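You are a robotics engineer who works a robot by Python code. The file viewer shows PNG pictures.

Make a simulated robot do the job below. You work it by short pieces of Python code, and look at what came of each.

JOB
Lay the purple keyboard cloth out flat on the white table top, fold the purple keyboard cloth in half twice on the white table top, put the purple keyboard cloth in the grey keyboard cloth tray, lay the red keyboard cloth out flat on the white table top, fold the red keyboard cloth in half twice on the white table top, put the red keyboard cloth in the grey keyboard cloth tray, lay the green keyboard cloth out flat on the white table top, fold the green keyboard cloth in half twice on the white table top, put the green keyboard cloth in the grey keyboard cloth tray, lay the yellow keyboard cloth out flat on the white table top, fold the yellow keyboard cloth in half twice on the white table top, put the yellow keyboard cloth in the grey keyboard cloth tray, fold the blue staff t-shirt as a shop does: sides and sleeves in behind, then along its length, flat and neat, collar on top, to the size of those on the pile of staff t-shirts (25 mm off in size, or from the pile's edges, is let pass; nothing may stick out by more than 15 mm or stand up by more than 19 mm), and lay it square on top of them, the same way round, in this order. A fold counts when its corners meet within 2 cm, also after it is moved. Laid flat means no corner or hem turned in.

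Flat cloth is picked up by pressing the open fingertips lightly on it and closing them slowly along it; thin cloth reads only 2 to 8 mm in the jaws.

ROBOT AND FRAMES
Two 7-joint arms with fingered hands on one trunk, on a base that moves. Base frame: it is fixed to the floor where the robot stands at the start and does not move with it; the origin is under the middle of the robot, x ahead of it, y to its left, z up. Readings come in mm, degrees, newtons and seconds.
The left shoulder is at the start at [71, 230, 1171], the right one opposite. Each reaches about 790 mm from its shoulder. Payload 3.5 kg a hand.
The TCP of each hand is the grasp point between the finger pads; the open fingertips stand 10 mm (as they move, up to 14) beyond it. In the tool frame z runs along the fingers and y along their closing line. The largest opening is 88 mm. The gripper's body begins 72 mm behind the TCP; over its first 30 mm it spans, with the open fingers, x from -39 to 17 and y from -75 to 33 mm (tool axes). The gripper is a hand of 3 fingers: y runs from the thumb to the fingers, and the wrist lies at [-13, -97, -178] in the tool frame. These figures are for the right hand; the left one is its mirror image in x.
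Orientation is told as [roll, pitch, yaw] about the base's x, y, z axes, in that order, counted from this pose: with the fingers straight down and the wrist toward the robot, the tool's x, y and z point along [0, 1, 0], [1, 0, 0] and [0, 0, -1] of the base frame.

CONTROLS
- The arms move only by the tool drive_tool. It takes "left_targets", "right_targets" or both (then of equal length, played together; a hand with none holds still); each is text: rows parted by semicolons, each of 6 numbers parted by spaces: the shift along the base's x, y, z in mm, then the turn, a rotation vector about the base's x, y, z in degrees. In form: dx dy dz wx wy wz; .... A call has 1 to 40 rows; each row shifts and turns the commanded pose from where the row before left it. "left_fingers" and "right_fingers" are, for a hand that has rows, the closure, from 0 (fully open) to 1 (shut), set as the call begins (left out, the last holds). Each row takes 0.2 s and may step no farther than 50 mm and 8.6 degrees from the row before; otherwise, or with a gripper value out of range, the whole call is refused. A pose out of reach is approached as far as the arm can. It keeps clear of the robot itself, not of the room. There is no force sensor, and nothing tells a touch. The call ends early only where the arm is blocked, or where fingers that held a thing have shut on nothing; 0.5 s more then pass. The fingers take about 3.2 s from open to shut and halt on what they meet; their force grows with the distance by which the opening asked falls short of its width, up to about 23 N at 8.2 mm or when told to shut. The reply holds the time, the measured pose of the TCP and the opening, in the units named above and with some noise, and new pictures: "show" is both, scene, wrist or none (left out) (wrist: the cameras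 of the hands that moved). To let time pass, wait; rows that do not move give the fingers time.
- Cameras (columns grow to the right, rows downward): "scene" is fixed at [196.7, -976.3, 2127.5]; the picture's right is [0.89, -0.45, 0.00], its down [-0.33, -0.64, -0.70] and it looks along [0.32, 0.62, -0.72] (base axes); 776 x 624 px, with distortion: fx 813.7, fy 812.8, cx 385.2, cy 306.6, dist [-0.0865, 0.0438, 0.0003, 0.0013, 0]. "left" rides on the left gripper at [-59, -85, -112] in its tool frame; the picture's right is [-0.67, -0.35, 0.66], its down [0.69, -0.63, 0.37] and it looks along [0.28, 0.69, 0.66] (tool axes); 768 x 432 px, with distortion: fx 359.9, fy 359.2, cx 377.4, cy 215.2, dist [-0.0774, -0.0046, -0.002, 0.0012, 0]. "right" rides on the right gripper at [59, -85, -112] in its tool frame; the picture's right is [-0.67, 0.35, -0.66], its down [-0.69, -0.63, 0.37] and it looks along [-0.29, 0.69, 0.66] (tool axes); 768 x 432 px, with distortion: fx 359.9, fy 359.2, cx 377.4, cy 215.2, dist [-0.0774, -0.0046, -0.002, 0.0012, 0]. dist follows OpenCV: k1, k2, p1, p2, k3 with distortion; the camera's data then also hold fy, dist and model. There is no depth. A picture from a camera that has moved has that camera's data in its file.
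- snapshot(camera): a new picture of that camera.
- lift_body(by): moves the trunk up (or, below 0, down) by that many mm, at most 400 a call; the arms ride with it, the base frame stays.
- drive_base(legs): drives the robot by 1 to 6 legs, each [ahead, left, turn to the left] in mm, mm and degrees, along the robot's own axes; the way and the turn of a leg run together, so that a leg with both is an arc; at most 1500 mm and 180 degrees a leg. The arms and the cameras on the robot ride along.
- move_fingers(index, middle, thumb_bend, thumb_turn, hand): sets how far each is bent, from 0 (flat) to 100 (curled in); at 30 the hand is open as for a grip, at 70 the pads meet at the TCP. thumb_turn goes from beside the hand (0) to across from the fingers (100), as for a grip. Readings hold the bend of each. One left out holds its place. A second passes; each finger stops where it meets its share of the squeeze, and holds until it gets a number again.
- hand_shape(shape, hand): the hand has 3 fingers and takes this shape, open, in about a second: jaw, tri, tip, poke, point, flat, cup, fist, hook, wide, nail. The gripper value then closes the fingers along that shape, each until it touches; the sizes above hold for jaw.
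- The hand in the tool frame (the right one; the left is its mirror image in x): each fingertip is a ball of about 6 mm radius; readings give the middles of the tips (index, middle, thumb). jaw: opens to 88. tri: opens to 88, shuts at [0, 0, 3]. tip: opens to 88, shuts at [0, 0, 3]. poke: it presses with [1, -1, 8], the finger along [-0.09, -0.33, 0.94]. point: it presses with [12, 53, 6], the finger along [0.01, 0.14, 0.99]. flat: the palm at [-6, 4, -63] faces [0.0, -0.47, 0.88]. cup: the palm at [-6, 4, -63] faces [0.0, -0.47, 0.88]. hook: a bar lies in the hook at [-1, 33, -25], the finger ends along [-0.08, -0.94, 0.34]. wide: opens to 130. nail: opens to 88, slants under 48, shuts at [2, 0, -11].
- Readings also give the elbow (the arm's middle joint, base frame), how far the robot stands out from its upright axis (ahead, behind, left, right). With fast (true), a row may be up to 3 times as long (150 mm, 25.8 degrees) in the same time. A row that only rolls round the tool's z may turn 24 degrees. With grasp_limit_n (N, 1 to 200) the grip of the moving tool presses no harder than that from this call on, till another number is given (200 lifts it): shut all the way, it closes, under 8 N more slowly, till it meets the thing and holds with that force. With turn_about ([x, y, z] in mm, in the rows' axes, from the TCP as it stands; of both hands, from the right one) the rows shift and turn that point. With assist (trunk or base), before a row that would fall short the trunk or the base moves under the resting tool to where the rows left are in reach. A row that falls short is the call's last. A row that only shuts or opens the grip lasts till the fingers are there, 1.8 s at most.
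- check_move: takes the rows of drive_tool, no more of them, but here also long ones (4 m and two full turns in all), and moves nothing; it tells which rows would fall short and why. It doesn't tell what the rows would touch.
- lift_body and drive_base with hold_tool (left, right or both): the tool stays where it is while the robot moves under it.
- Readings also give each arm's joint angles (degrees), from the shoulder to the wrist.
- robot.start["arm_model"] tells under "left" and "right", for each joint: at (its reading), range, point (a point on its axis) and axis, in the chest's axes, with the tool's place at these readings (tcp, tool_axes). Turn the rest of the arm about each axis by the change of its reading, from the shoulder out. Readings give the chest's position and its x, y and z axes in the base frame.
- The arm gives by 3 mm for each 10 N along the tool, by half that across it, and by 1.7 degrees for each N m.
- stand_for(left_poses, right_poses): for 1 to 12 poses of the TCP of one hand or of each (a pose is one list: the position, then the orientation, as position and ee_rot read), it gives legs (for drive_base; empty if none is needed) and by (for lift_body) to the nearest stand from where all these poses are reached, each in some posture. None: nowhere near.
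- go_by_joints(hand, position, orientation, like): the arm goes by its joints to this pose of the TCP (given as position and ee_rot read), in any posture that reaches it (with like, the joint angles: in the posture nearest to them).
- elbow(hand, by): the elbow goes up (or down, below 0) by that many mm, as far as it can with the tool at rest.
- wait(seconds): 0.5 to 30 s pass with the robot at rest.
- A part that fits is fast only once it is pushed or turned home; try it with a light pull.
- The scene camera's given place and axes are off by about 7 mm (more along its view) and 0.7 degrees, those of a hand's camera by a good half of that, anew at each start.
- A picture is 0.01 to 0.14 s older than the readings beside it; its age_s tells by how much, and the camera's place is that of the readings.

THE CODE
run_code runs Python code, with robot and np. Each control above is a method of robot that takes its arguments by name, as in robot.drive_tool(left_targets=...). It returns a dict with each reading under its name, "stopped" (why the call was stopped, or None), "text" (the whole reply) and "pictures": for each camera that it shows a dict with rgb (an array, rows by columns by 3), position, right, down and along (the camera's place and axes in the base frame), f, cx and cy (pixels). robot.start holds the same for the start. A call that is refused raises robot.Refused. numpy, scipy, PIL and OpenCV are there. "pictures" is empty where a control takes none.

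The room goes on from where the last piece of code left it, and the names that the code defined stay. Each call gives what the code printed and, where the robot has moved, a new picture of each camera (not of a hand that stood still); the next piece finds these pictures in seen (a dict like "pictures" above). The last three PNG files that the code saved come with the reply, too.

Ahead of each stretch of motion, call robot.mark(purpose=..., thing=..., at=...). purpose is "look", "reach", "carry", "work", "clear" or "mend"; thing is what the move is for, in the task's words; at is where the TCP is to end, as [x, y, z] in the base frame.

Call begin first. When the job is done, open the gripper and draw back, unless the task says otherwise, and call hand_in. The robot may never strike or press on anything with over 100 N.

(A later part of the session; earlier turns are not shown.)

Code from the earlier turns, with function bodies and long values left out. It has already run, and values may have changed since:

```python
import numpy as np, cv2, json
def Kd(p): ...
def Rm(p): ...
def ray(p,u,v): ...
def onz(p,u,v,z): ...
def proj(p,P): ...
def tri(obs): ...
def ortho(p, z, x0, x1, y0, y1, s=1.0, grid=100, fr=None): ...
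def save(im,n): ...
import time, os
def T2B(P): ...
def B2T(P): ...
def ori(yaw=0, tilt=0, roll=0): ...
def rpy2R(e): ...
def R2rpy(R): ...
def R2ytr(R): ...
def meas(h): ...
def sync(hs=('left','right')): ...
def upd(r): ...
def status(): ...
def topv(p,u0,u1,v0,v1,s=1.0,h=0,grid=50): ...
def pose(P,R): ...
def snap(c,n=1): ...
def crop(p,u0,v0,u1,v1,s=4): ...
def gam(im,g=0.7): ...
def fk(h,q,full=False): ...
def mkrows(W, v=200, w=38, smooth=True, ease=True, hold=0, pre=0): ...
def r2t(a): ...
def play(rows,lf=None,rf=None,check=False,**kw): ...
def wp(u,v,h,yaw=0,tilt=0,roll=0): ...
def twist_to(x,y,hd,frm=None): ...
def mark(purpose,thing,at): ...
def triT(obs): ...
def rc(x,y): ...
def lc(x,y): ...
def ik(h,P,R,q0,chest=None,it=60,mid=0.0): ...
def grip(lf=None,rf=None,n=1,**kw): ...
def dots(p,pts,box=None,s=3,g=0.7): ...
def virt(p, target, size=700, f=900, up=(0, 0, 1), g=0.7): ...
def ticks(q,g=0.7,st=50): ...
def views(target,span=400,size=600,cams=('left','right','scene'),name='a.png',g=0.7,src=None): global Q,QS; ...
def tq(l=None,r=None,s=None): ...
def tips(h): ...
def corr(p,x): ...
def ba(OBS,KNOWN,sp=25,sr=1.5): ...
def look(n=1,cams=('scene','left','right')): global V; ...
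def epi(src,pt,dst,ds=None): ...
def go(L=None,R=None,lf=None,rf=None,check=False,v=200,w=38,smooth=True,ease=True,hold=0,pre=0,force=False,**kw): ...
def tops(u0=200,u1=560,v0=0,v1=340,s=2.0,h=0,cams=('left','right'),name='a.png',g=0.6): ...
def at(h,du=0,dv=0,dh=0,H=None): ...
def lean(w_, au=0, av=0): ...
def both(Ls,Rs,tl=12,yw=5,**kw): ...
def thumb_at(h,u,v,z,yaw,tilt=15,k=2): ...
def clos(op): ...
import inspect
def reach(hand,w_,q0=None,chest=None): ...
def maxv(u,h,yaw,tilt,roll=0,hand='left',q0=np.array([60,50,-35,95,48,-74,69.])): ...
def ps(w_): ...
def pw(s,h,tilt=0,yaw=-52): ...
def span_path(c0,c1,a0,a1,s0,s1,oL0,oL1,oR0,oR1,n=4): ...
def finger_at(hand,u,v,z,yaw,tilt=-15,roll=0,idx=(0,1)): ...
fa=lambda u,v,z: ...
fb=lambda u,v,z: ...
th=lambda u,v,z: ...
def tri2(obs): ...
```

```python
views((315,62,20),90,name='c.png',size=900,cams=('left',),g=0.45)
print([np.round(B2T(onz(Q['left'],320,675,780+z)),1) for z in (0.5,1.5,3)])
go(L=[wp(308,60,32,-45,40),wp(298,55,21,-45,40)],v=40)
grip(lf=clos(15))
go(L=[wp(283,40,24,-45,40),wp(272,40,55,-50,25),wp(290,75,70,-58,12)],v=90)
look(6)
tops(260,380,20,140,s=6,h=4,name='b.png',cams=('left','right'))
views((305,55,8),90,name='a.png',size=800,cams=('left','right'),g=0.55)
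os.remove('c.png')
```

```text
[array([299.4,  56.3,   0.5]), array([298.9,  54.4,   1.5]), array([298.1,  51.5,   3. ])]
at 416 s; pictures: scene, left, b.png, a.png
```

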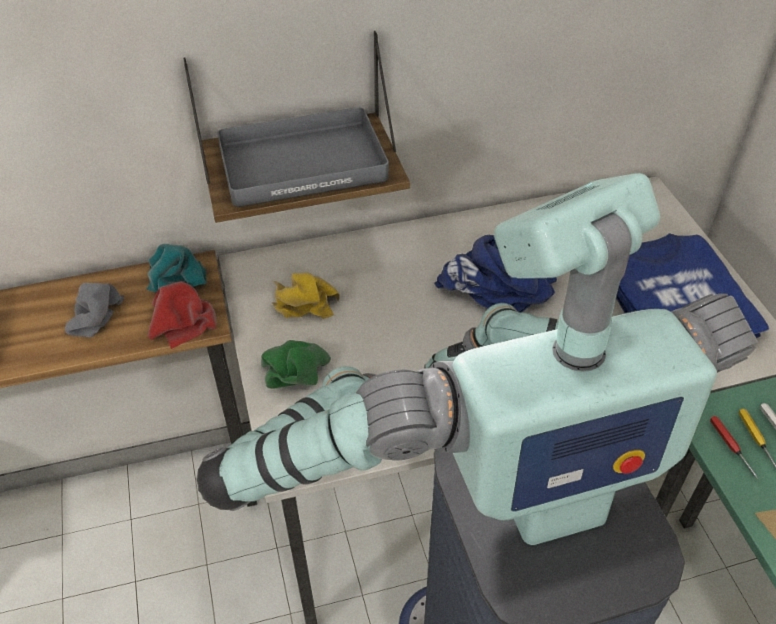

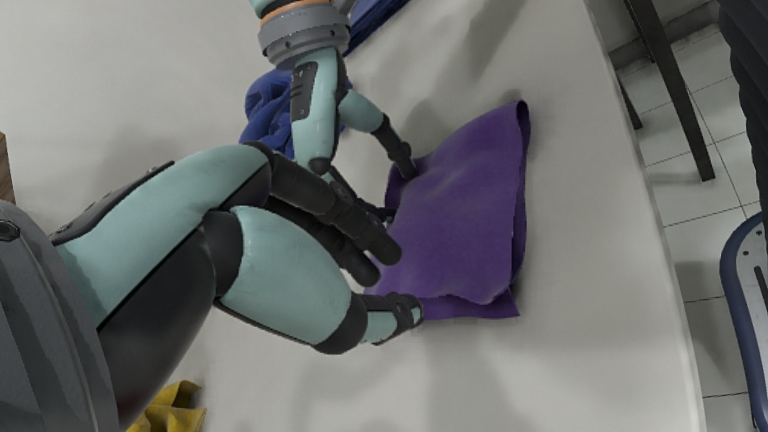

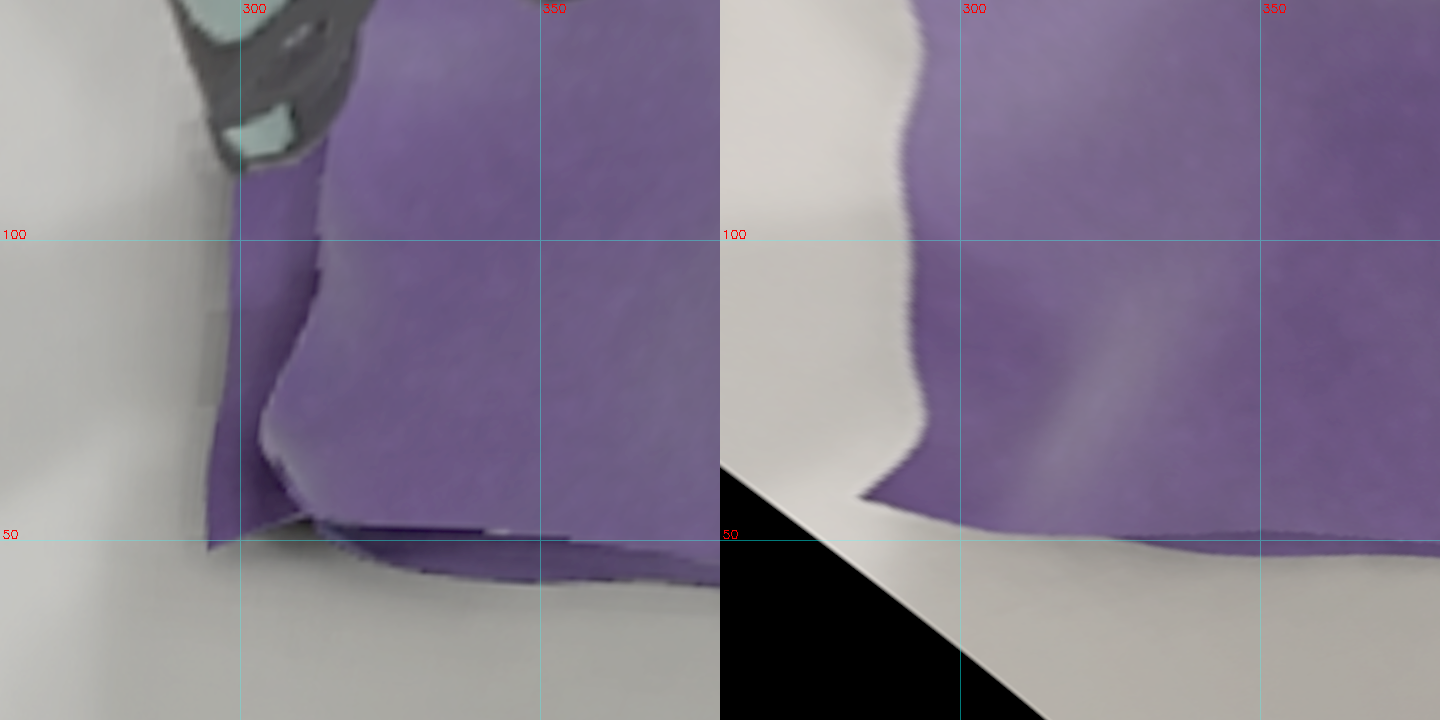

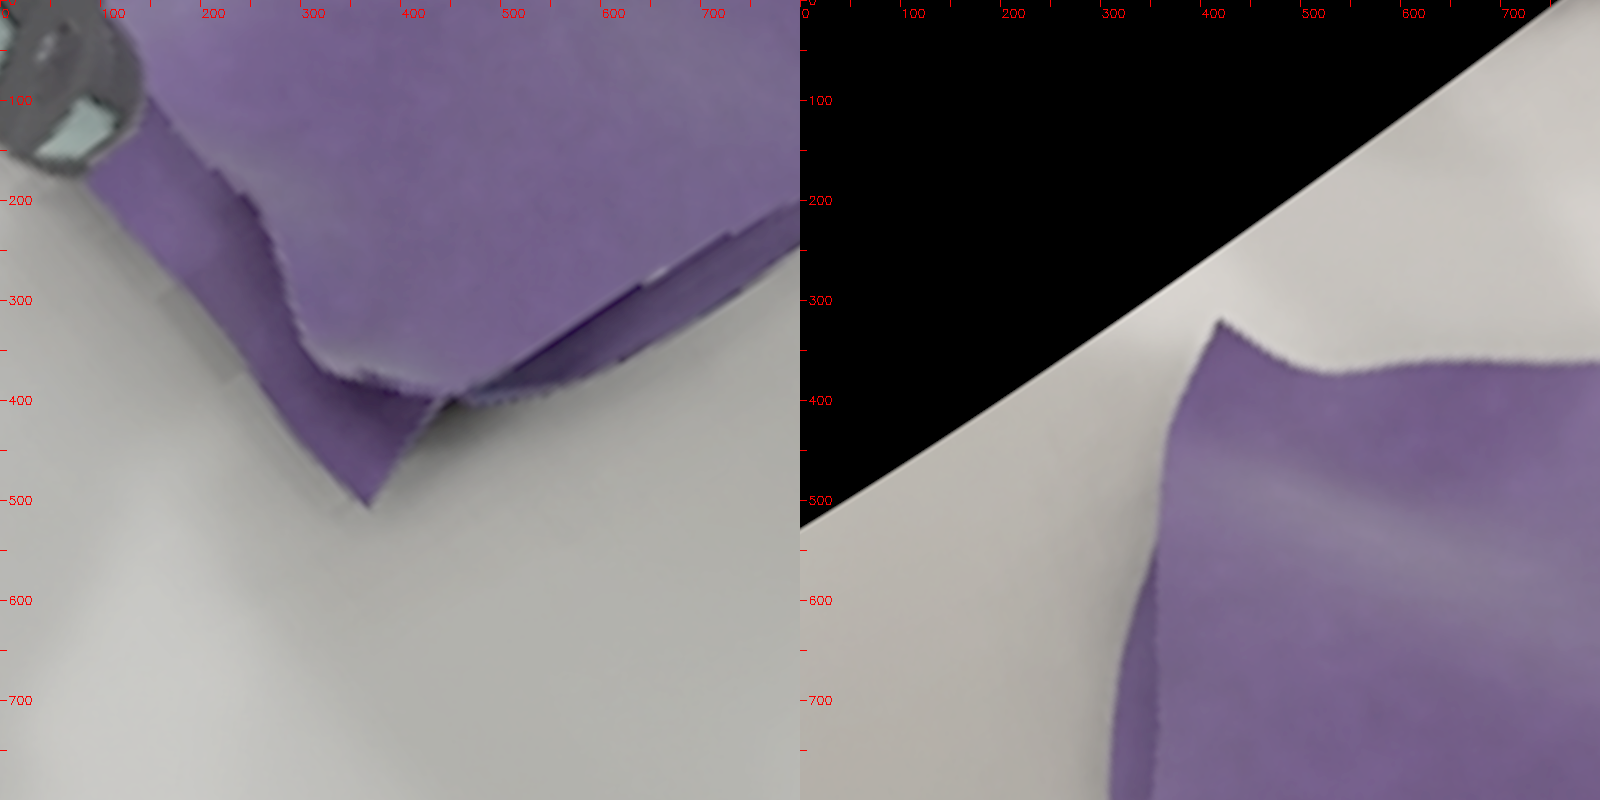

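```python
for l in [(365,375),(345,378),(390,385),(420,392)]:
    print('A',l,tq(l=l,r=(420,320)))
print('B',[np.round(B2T(onz(Q['left'],367,508,780+z)),1) for z in (1,3)])
print('D',[np.round(B2T(onz(Q['left'],455,402,780+z)),1) for z in (3,6,9)])
views((305,55,10),45,name='a.png',size=800,cams=('left',),g=0.45)
```

```text
A (365, 375) (array([300.6,  56.6,  15.5]), [0.7, 0.7])
A (345, 378) (array([299.1,  57.2,  14.9]), [0.0, 0.0])
A (390, 385) (array([301.7,  55.3,  15.5]), [2.1, 2.1])
A (420, 392) (array([303.3,  54. ,  15.8]), [3.6, 3.6])
B [array([295.7,  49.9,   1. ]), array([294.9,  48.9,   3. ])]
D [array([312.1,  53.5,   3. ]), array([310.5,  51.8,   6. ]), array([309. ,  50.2,   9. ])]
at 416 s; pictures: a.png
```

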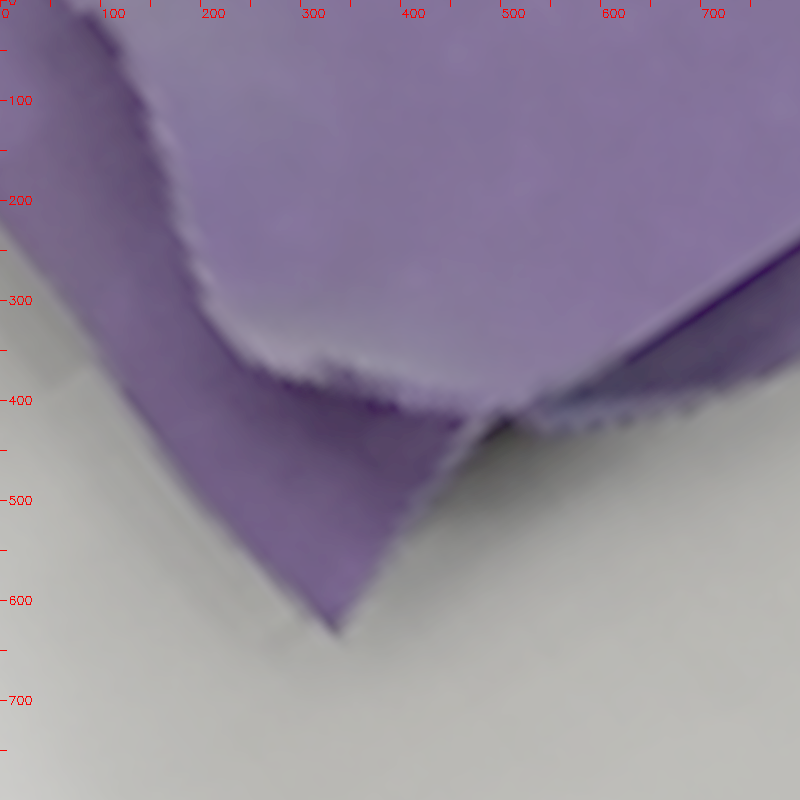

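```python
mark('reach','purple keyboard cloth',(356,110,15))
go(L=[wp(275,35,68,-50,30),wp(250,-20,52,-45,50),wp(232,-72,12,-45,55)],R=[wp(402,146,45,64,1.5),wp(380,128,62,60,1.5),wp(360,112,52,56,1.5)],lf=clos(34),v=90,hold=4)
go(R=[wp(356,110,16,55,1.5)],v=60)
mark('carry','purple keyboard cloth',(300,14,16))
go(R=[wp(328,62,15.5,77,1.5),wp(300,14,15.5,100,1.5)],v=70,w=30)
look(5)
views((285,-35,0),150,name='a.png',size=800,cams=('left','right'),g=0.55)
tops(180,420,-100,140,s=3,h=4,name='b.png',cams=('right',))
status()
```

```text
left T [232.  -71.4  12.9] ytr [-45.5  54.7   0.2] open 32.1 err [-0.   0.6  0.9] elbow [ -32.5 -309.2  280. ] q [-18.  54. -54.  94.   6.  63. -21.]
right T [300.6  12.9  16.4] ytr [100.5   1.6  -0.3] open 28.3 err [ 0.6 -1.1  0.9] elbow [675.5 -30.5 227. ] q [ 39.  10. -71.  88.  70. -61. -11.]
t 422.6 base [ 433.5 -249. ] 0.7 chest [ 432.1 -265.3  466.9] bow 2.8 [-323.0, 132.0] stopped None
at 423 s; pictures: scene, right, left, a.png, b.png
```

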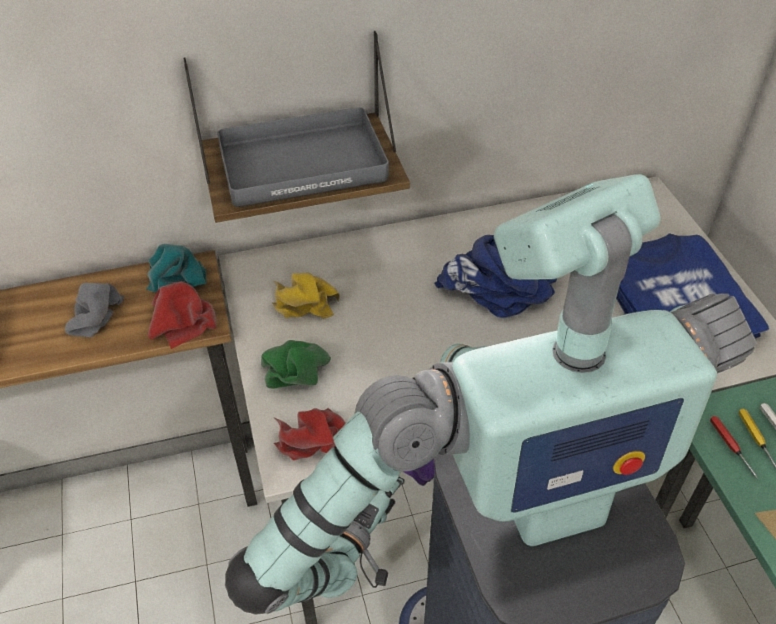

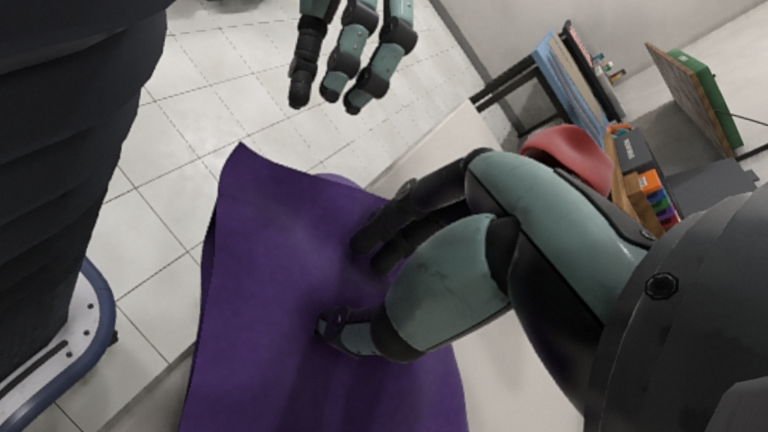

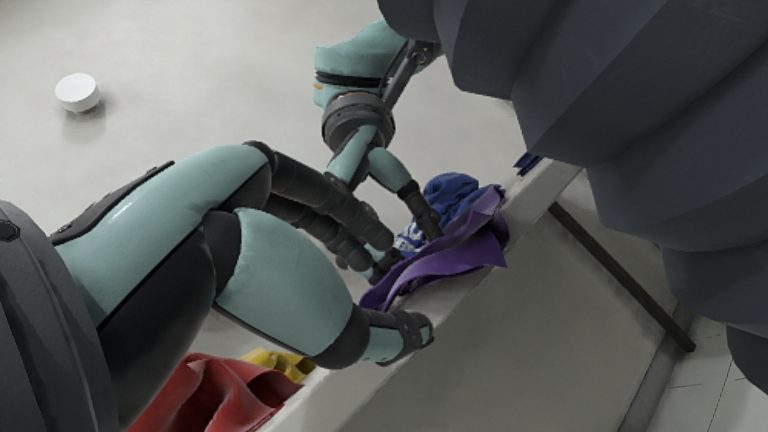

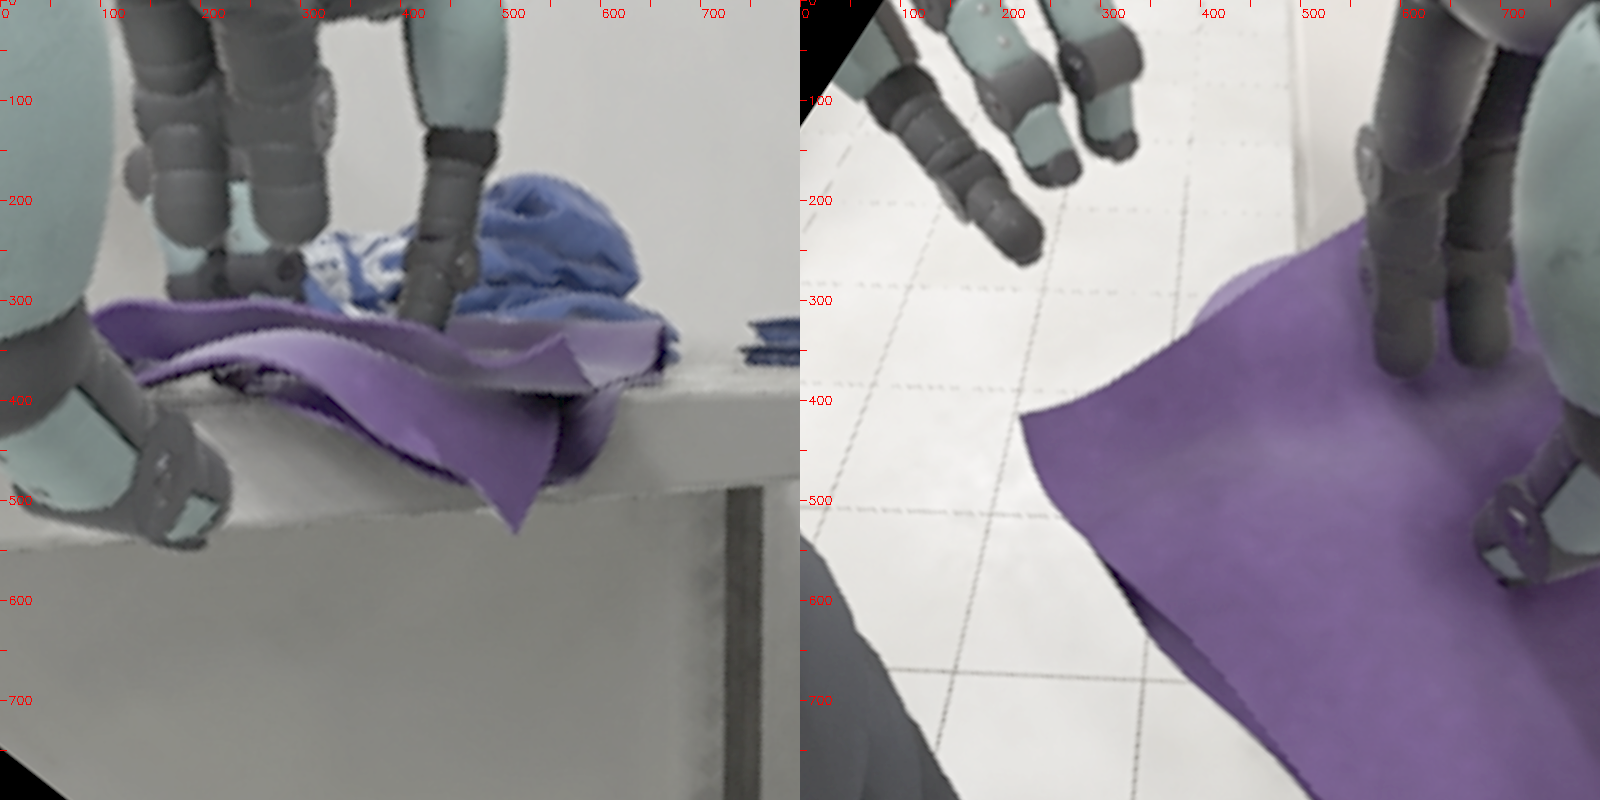

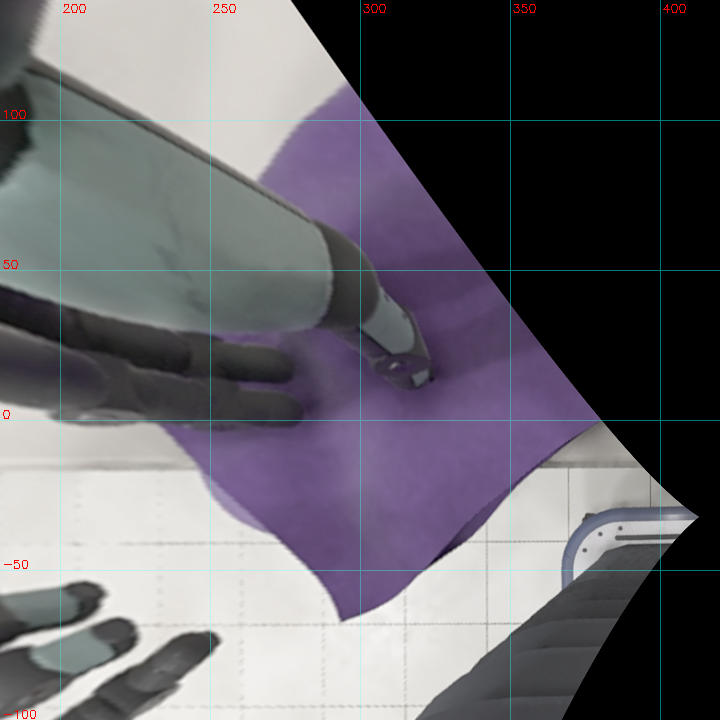

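```python
mark('reach','purple keyboard cloth',(283,-31,4))
go(L=[wp(255,-59,5,-45,55),wp(283,-31,4,-45,55)],lf=clos(40),v=70)
look(3)
views((285,-35,0),130,name='b.png',size=600,cams=('left','right'),g=0.55)
grip(lf=1)
look(4)
views((285,-35,0),130,name='a.png',size=700,cams=('left','right'),g=0.55)
status()
```

```text
left T [283.2 -30.4   6.4] ytr [-45.6  54.9   0.3] open 0.0 err [0.2 0.6 2.4] elbow [  -7.9 -289.7  248. ] q [-13.  46. -54.  93.   9.  53. -19.]
right T [300.9  12.9  16.3] ytr [100.4   1.6  -0.3] open 28.5 err [ 0.9 -1.1  0.8] elbow [675.5 -30.5 227. ] q [ 39.  10. -71.  88.  70. -61. -11.]
t 427.2 base [ 433.5 -249. ] 0.7 chest [ 432.9 -265.7  466.9] bow 2.8 [-323.0, 132.0] stopped None
at 427 s; pictures: scene, left, b.png, a.png
```

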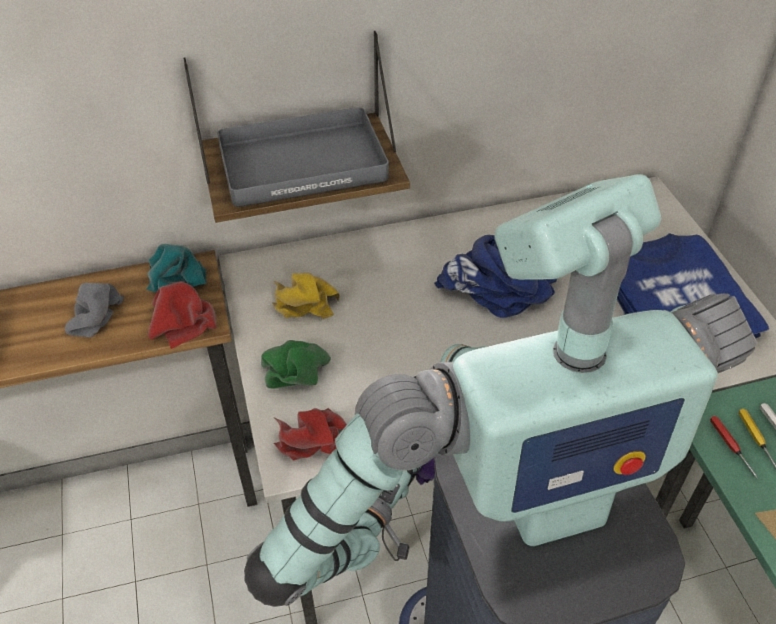

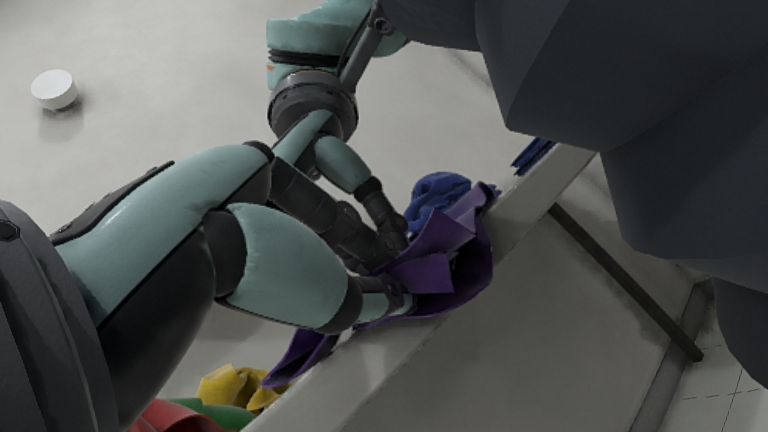

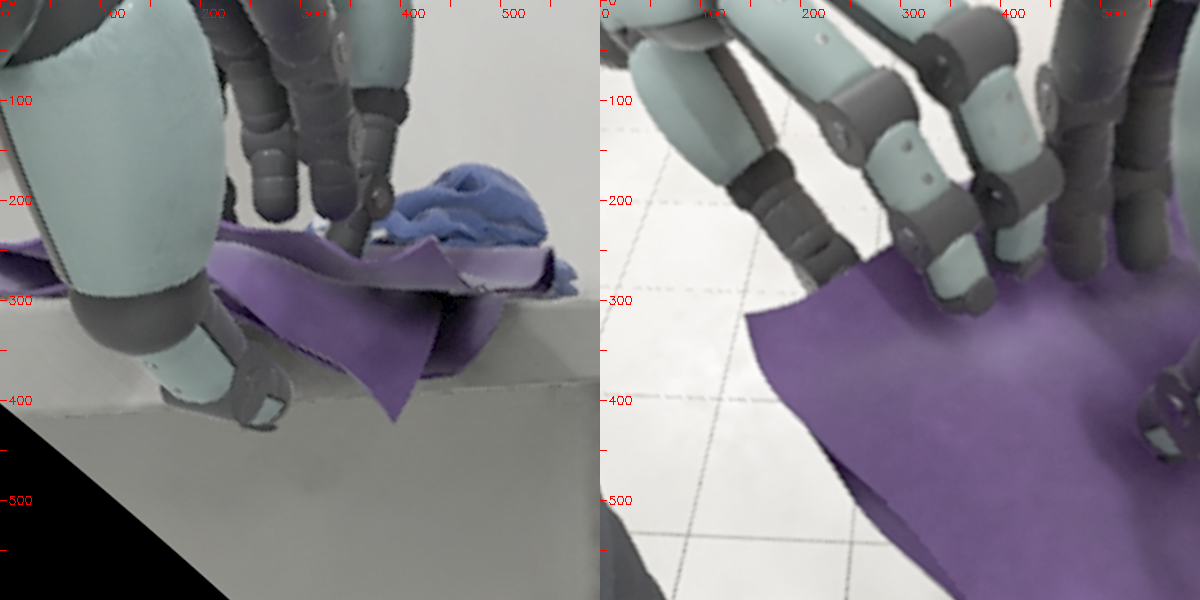

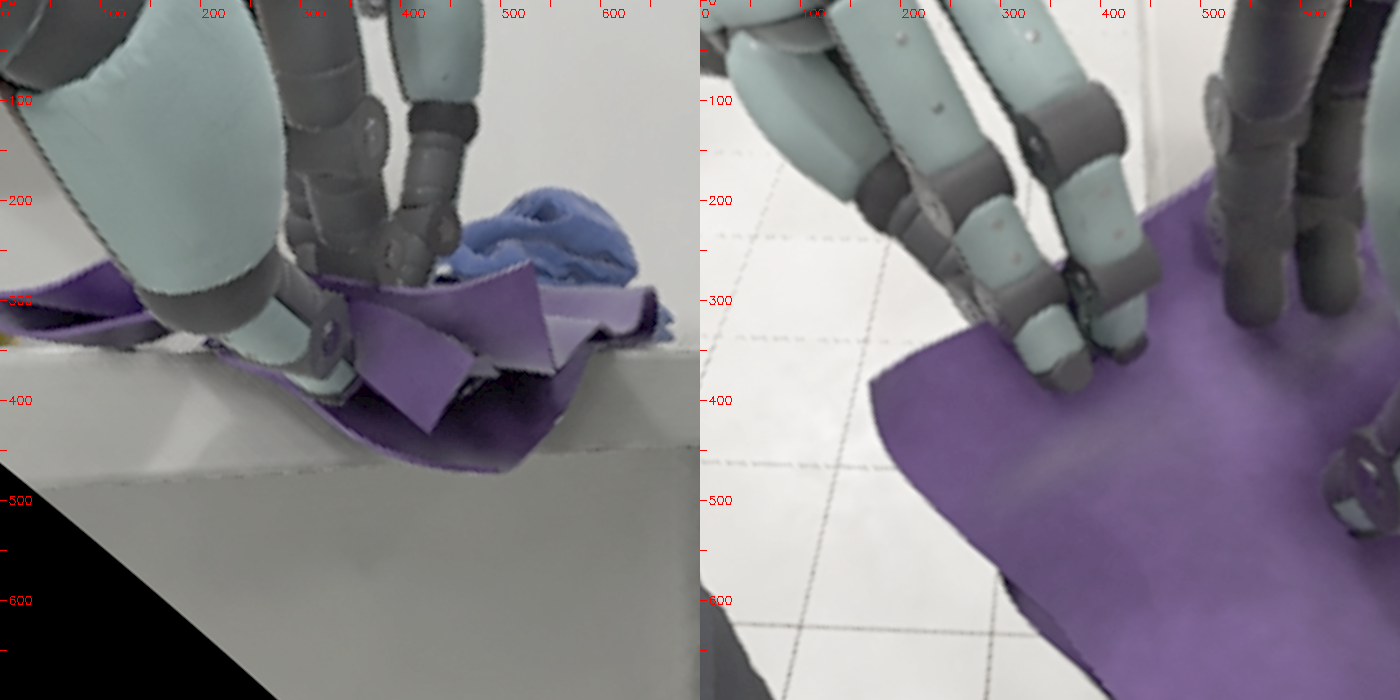

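```python
mark('mend','purple keyboard cloth',(293,-33,2))
grip(lf=clos(52))
go(L=[wp(268,-50,-2,-45,66),wp(272,-54,-8,-45,75)],R=[wp(300,10,15.5,100,1.5),wp(300,6,15.5,100,1.5)],v=60)
look(5)
views((290,-40,-5),130,name='a.png',size=800,cams=('left','right'),g=0.55)
status(); print(tips('left'))
```

```text
left T [271.8 -53.4  -7. ] ytr [-45.1  74.7  -0.2] open 51.0 err [-0.2  0.6  1. ] elbow [  42.2 -275.2  208. ] q [ -9.  35. -57.  65. -13.  97. -30.]
right T [300.7   5.3  16.5] ytr [100.4   1.6  -0.3] open 30.2 err [ 0.7 -0.7  1. ] elbow [677.1 -33.2 225. ] q [ 38.  10. -72.  89.  68. -62. -10.]
t 430.2 base [ 433.5 -249. ] 0.7 chest [ 432.7 -265.1  466.9] bow 2.8 [-323.0, 132.0] stopped None
[[283.1 -48.9  22.9]
 [273.9 -38.4  22.8]
 [266.2 -57.9 -39. ]]
at 430 s; pictures: scene, right, left, a.png
```

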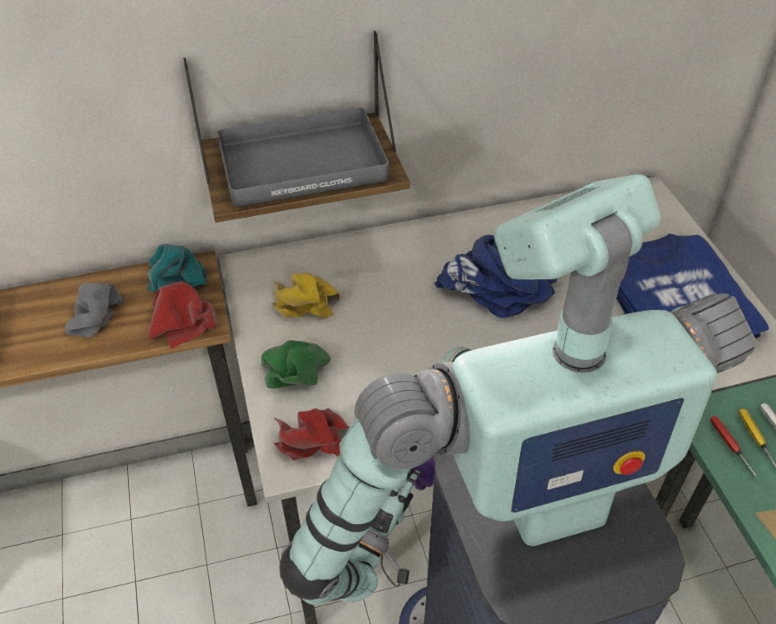

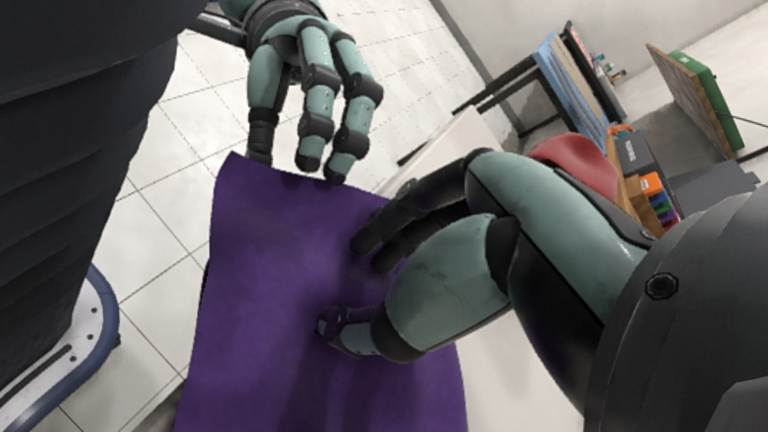

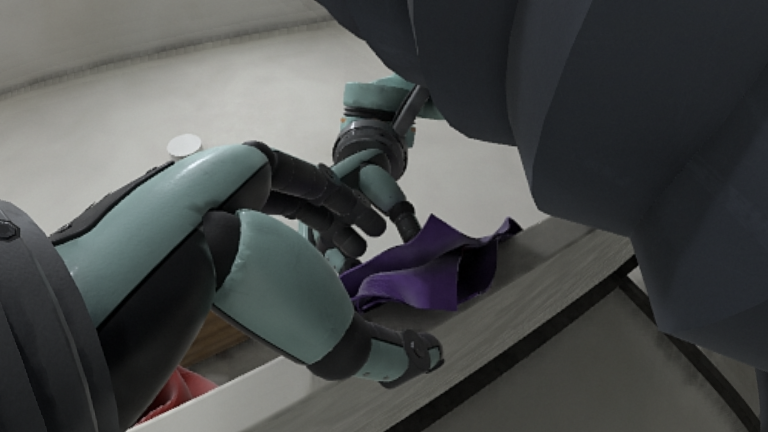

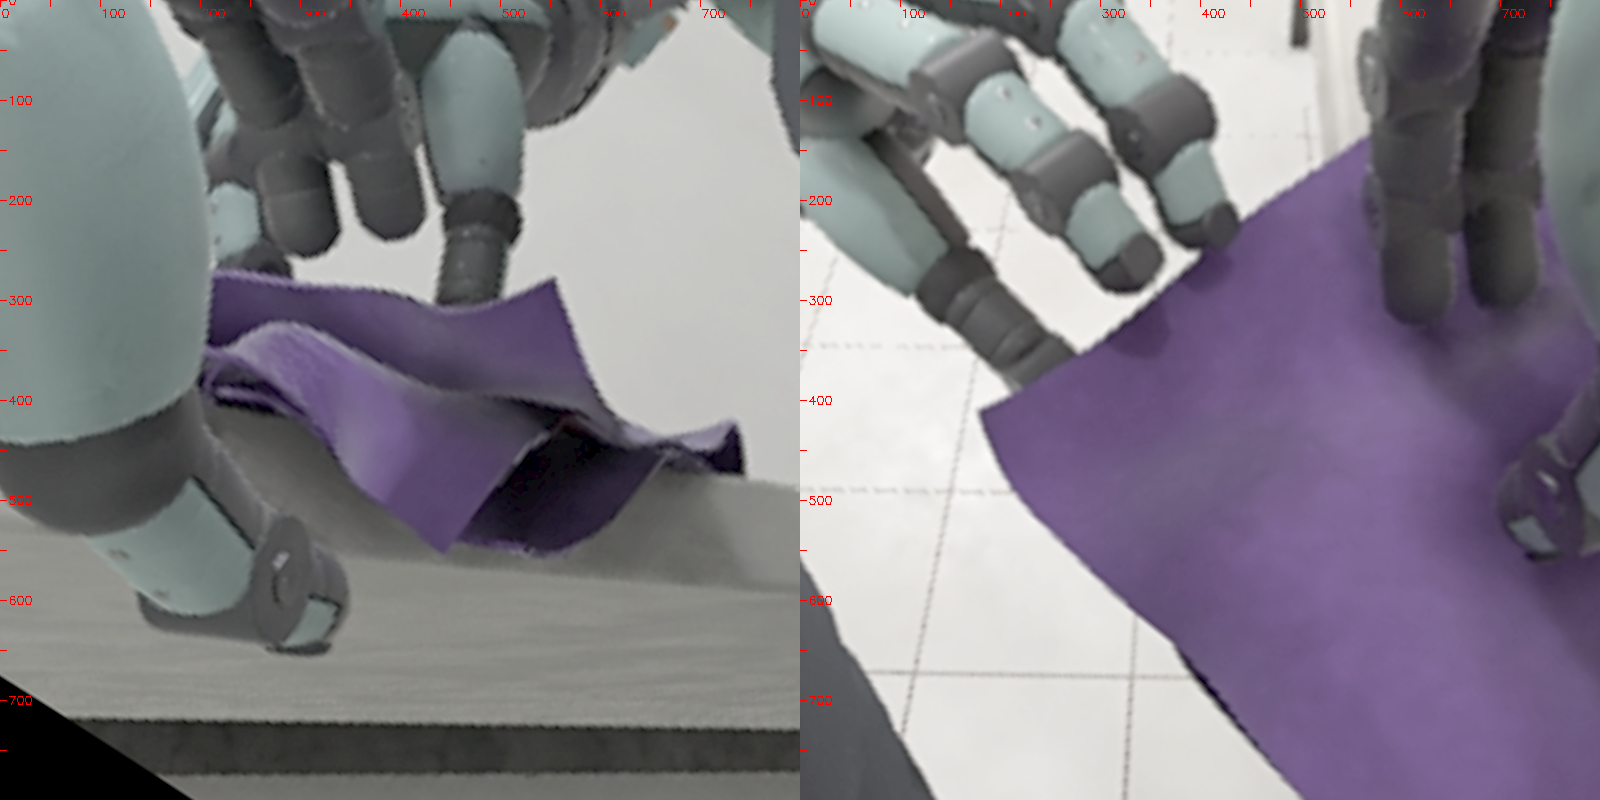

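```python
go(L=[wp(284,-41,-7,-45,75),wp(293,-32,-6,-45,75),wp(294,-31,1,-45,75)],v=50)
grip(lf=1)
look(5)
views((293,-35,-3),110,name='a.png',size=800,cams=('left','right'),g=0.5)
status(); print(tips('left'))
```

```text
left T [293.6 -30.4   2.5] ytr [-45.3  74.8   0. ] open 0.0 err [-0.4  0.6  1.5] elbow [  45.6 -267.3  205. ] q [ -7.  34. -56.  69. -10.  90. -27.]
right T [300.8   5.   16.8] ytr [100.4   1.6  -0.3] open 22.7 err [ 0.8 -1.   1.3] elbow [677.1 -33.2 225. ] q [ 38.  10. -72.  89.  68. -62. -10.]
t 434.8 base [ 433.5 -249. ] 0.7 chest [ 433.  -265.7  466.9] bow 2.8 [-323.0, 132.0] stopped None
[[300.5 -29.8   5. ]
 [295.  -22.    7.4]
 [294.1 -27.8  -6.9]]
at 435 s; pictures: scene, right, left, a.png
```

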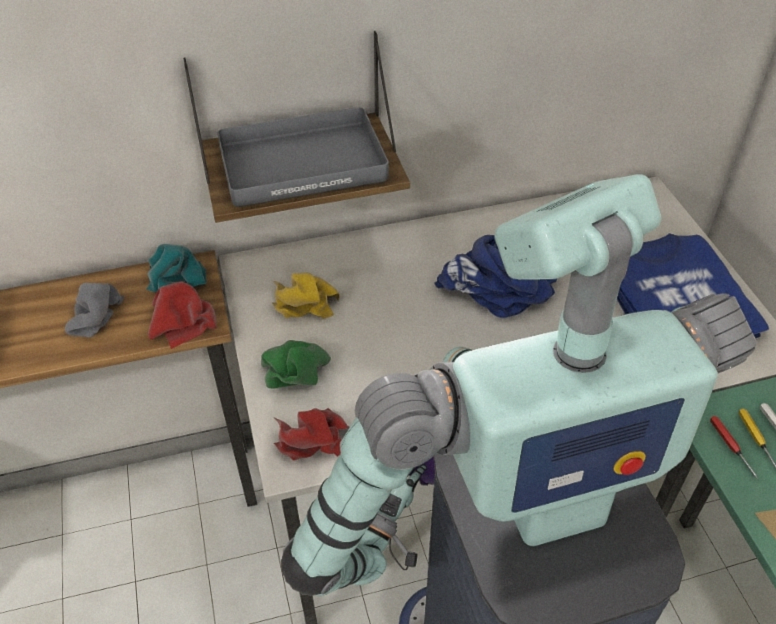

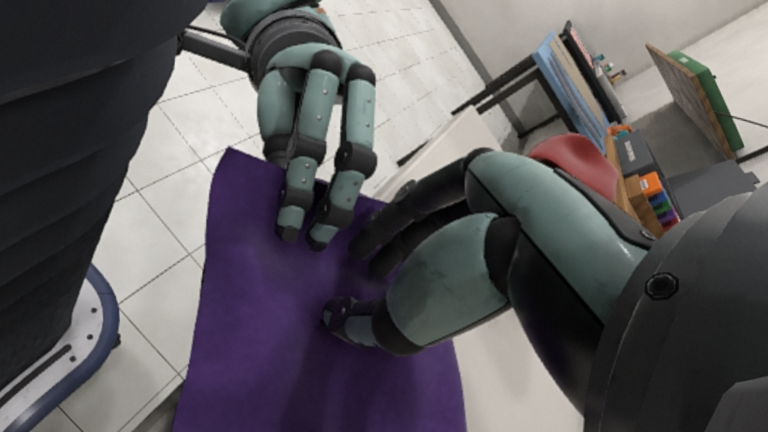

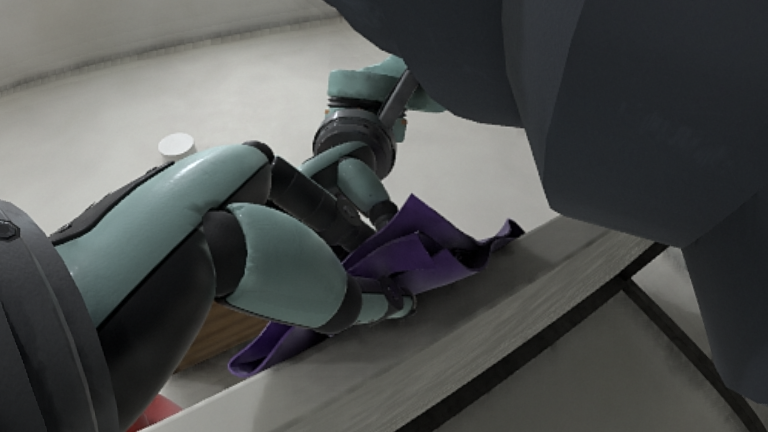

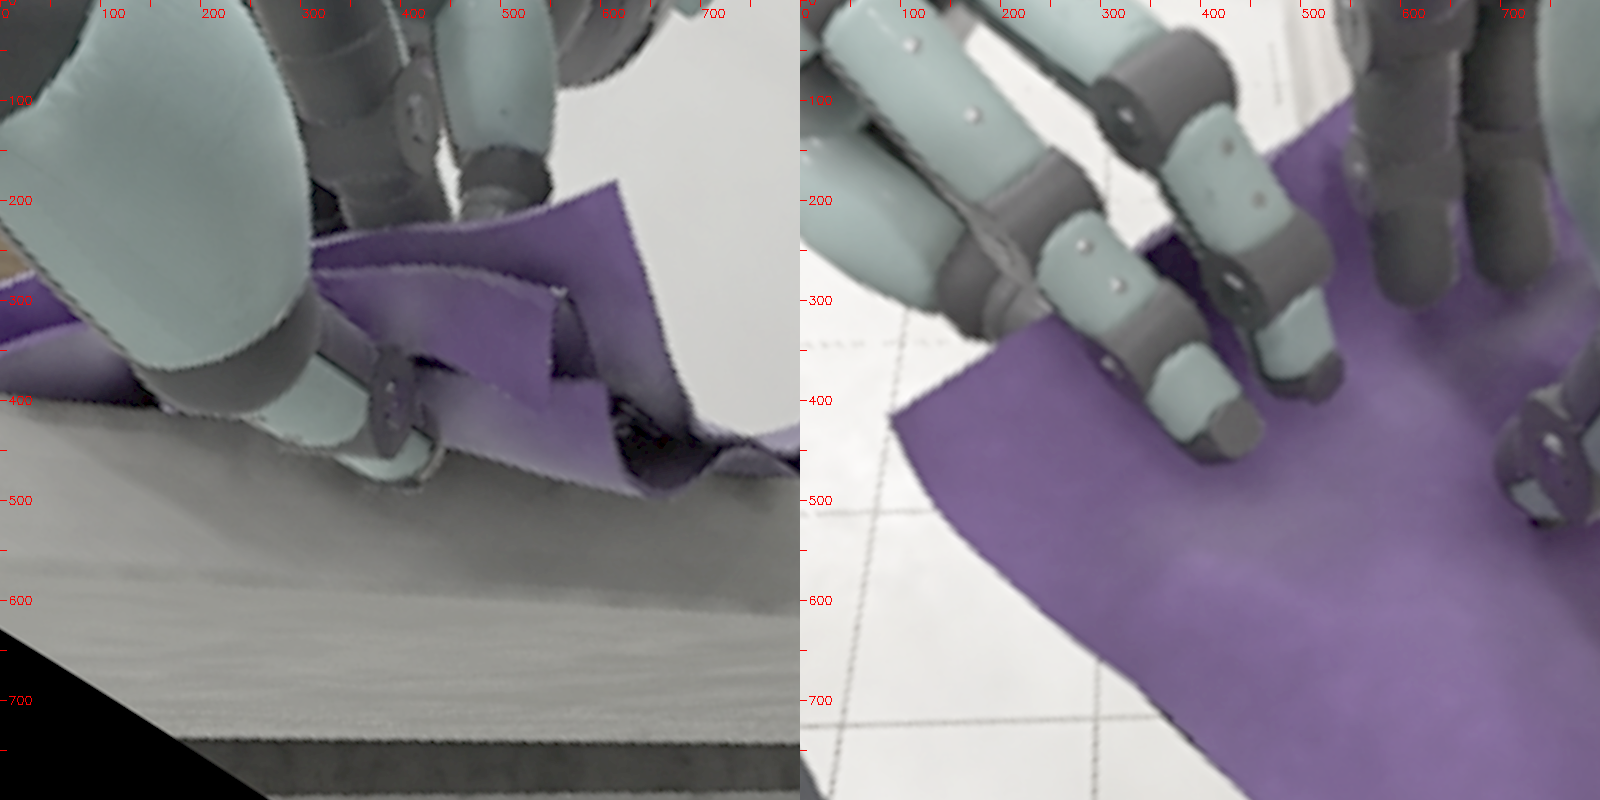

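```python
mark('carry','purple keyboard cloth',(285,400,555))
go(R=[wp(305,12,50,98,1.5),wp(400,70,110,75,6),wp(520,150,170,60,20)],rf=clos(35),v=200)
go(L=[wp(298,-24,40,-45,72),wp(305,25,120,-42,62),wp(300,150,260,-28,48),wp(290,300,440,-10,40),wp(285,385,545,0,40)],
   R=[wp(522,152,175,60,20),wp(525,160,190,60,21),wp(530,180,230,60,23),wp(535,210,290,58,26),wp(540,230,330,56,28)],v=190,w=35,hold=2)
look(4)
views((270,400,470),300,name='a.png',size=600,g=0.6)
status()
```

```text
left T [284.4 386.3 545.6] ytr [-0.2 39.9 -0.1] open 0.0 err [-0.6  1.3  0.6] elbow [181.8  73.7 376. ] q [  68.   14.   -2.   96.   32. -100.   49.]
right T [540.4 228.6 330.3] ytr [56.4 28.3 -0.4] open 34.1 err [ 0.4 -1.4  0.3] elbow [893.9 -39.  358. ] q [ 40.  57. -29. 118.  88. -51.  11.]
t 442.9 base [ 433.5 -249. ] 0.7 chest [ 434.6 -262.8  468. ] bow 2.9 [-323.0, 132.0] stopped None
at 444 s; pictures: scene, right, left, a.png
```

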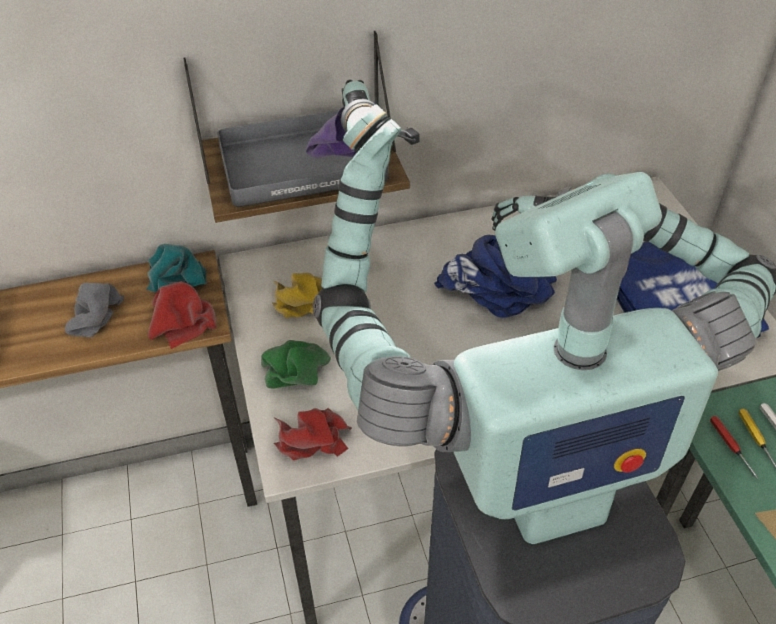

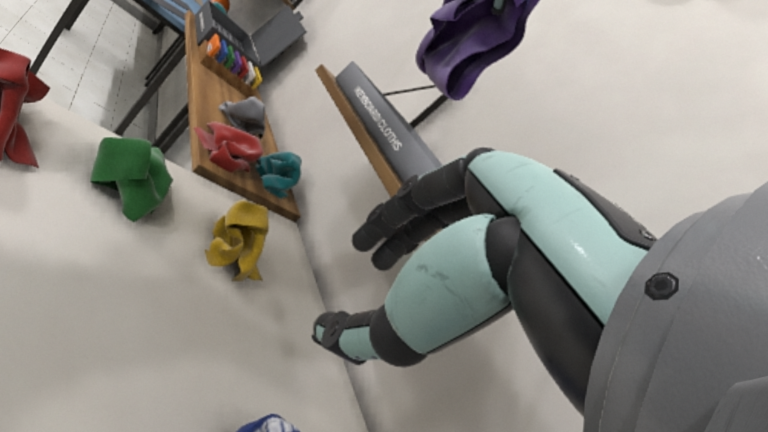

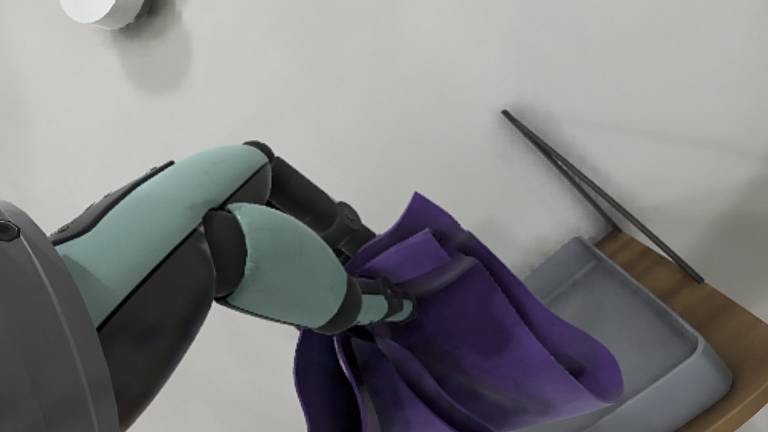

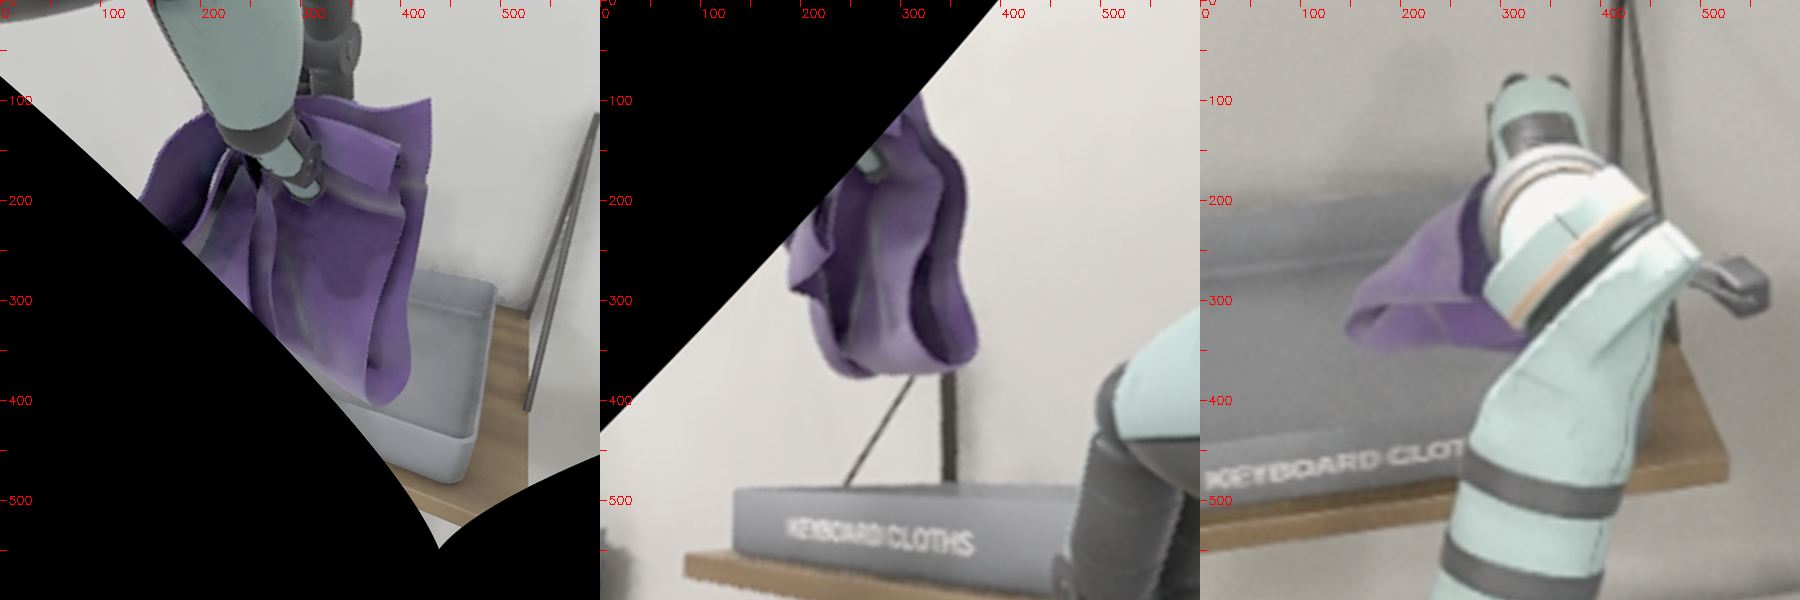

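```python
look(6)
views((305,395,530),130,name='a.png',size=800,cams=('left','right'),g=0.5)
Qa=dict(Q)
views((250,500,400),480,name='b.png',size=800,cams=('left','right'),g=0.7)
Qb=dict(Q)
im=topv(V['scene'],0,420,380,700,s=2.5,h=385) if False else None
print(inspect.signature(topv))
```

```text
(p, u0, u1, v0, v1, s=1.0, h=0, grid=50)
at 444 s; pictures: a.png, b.png
```

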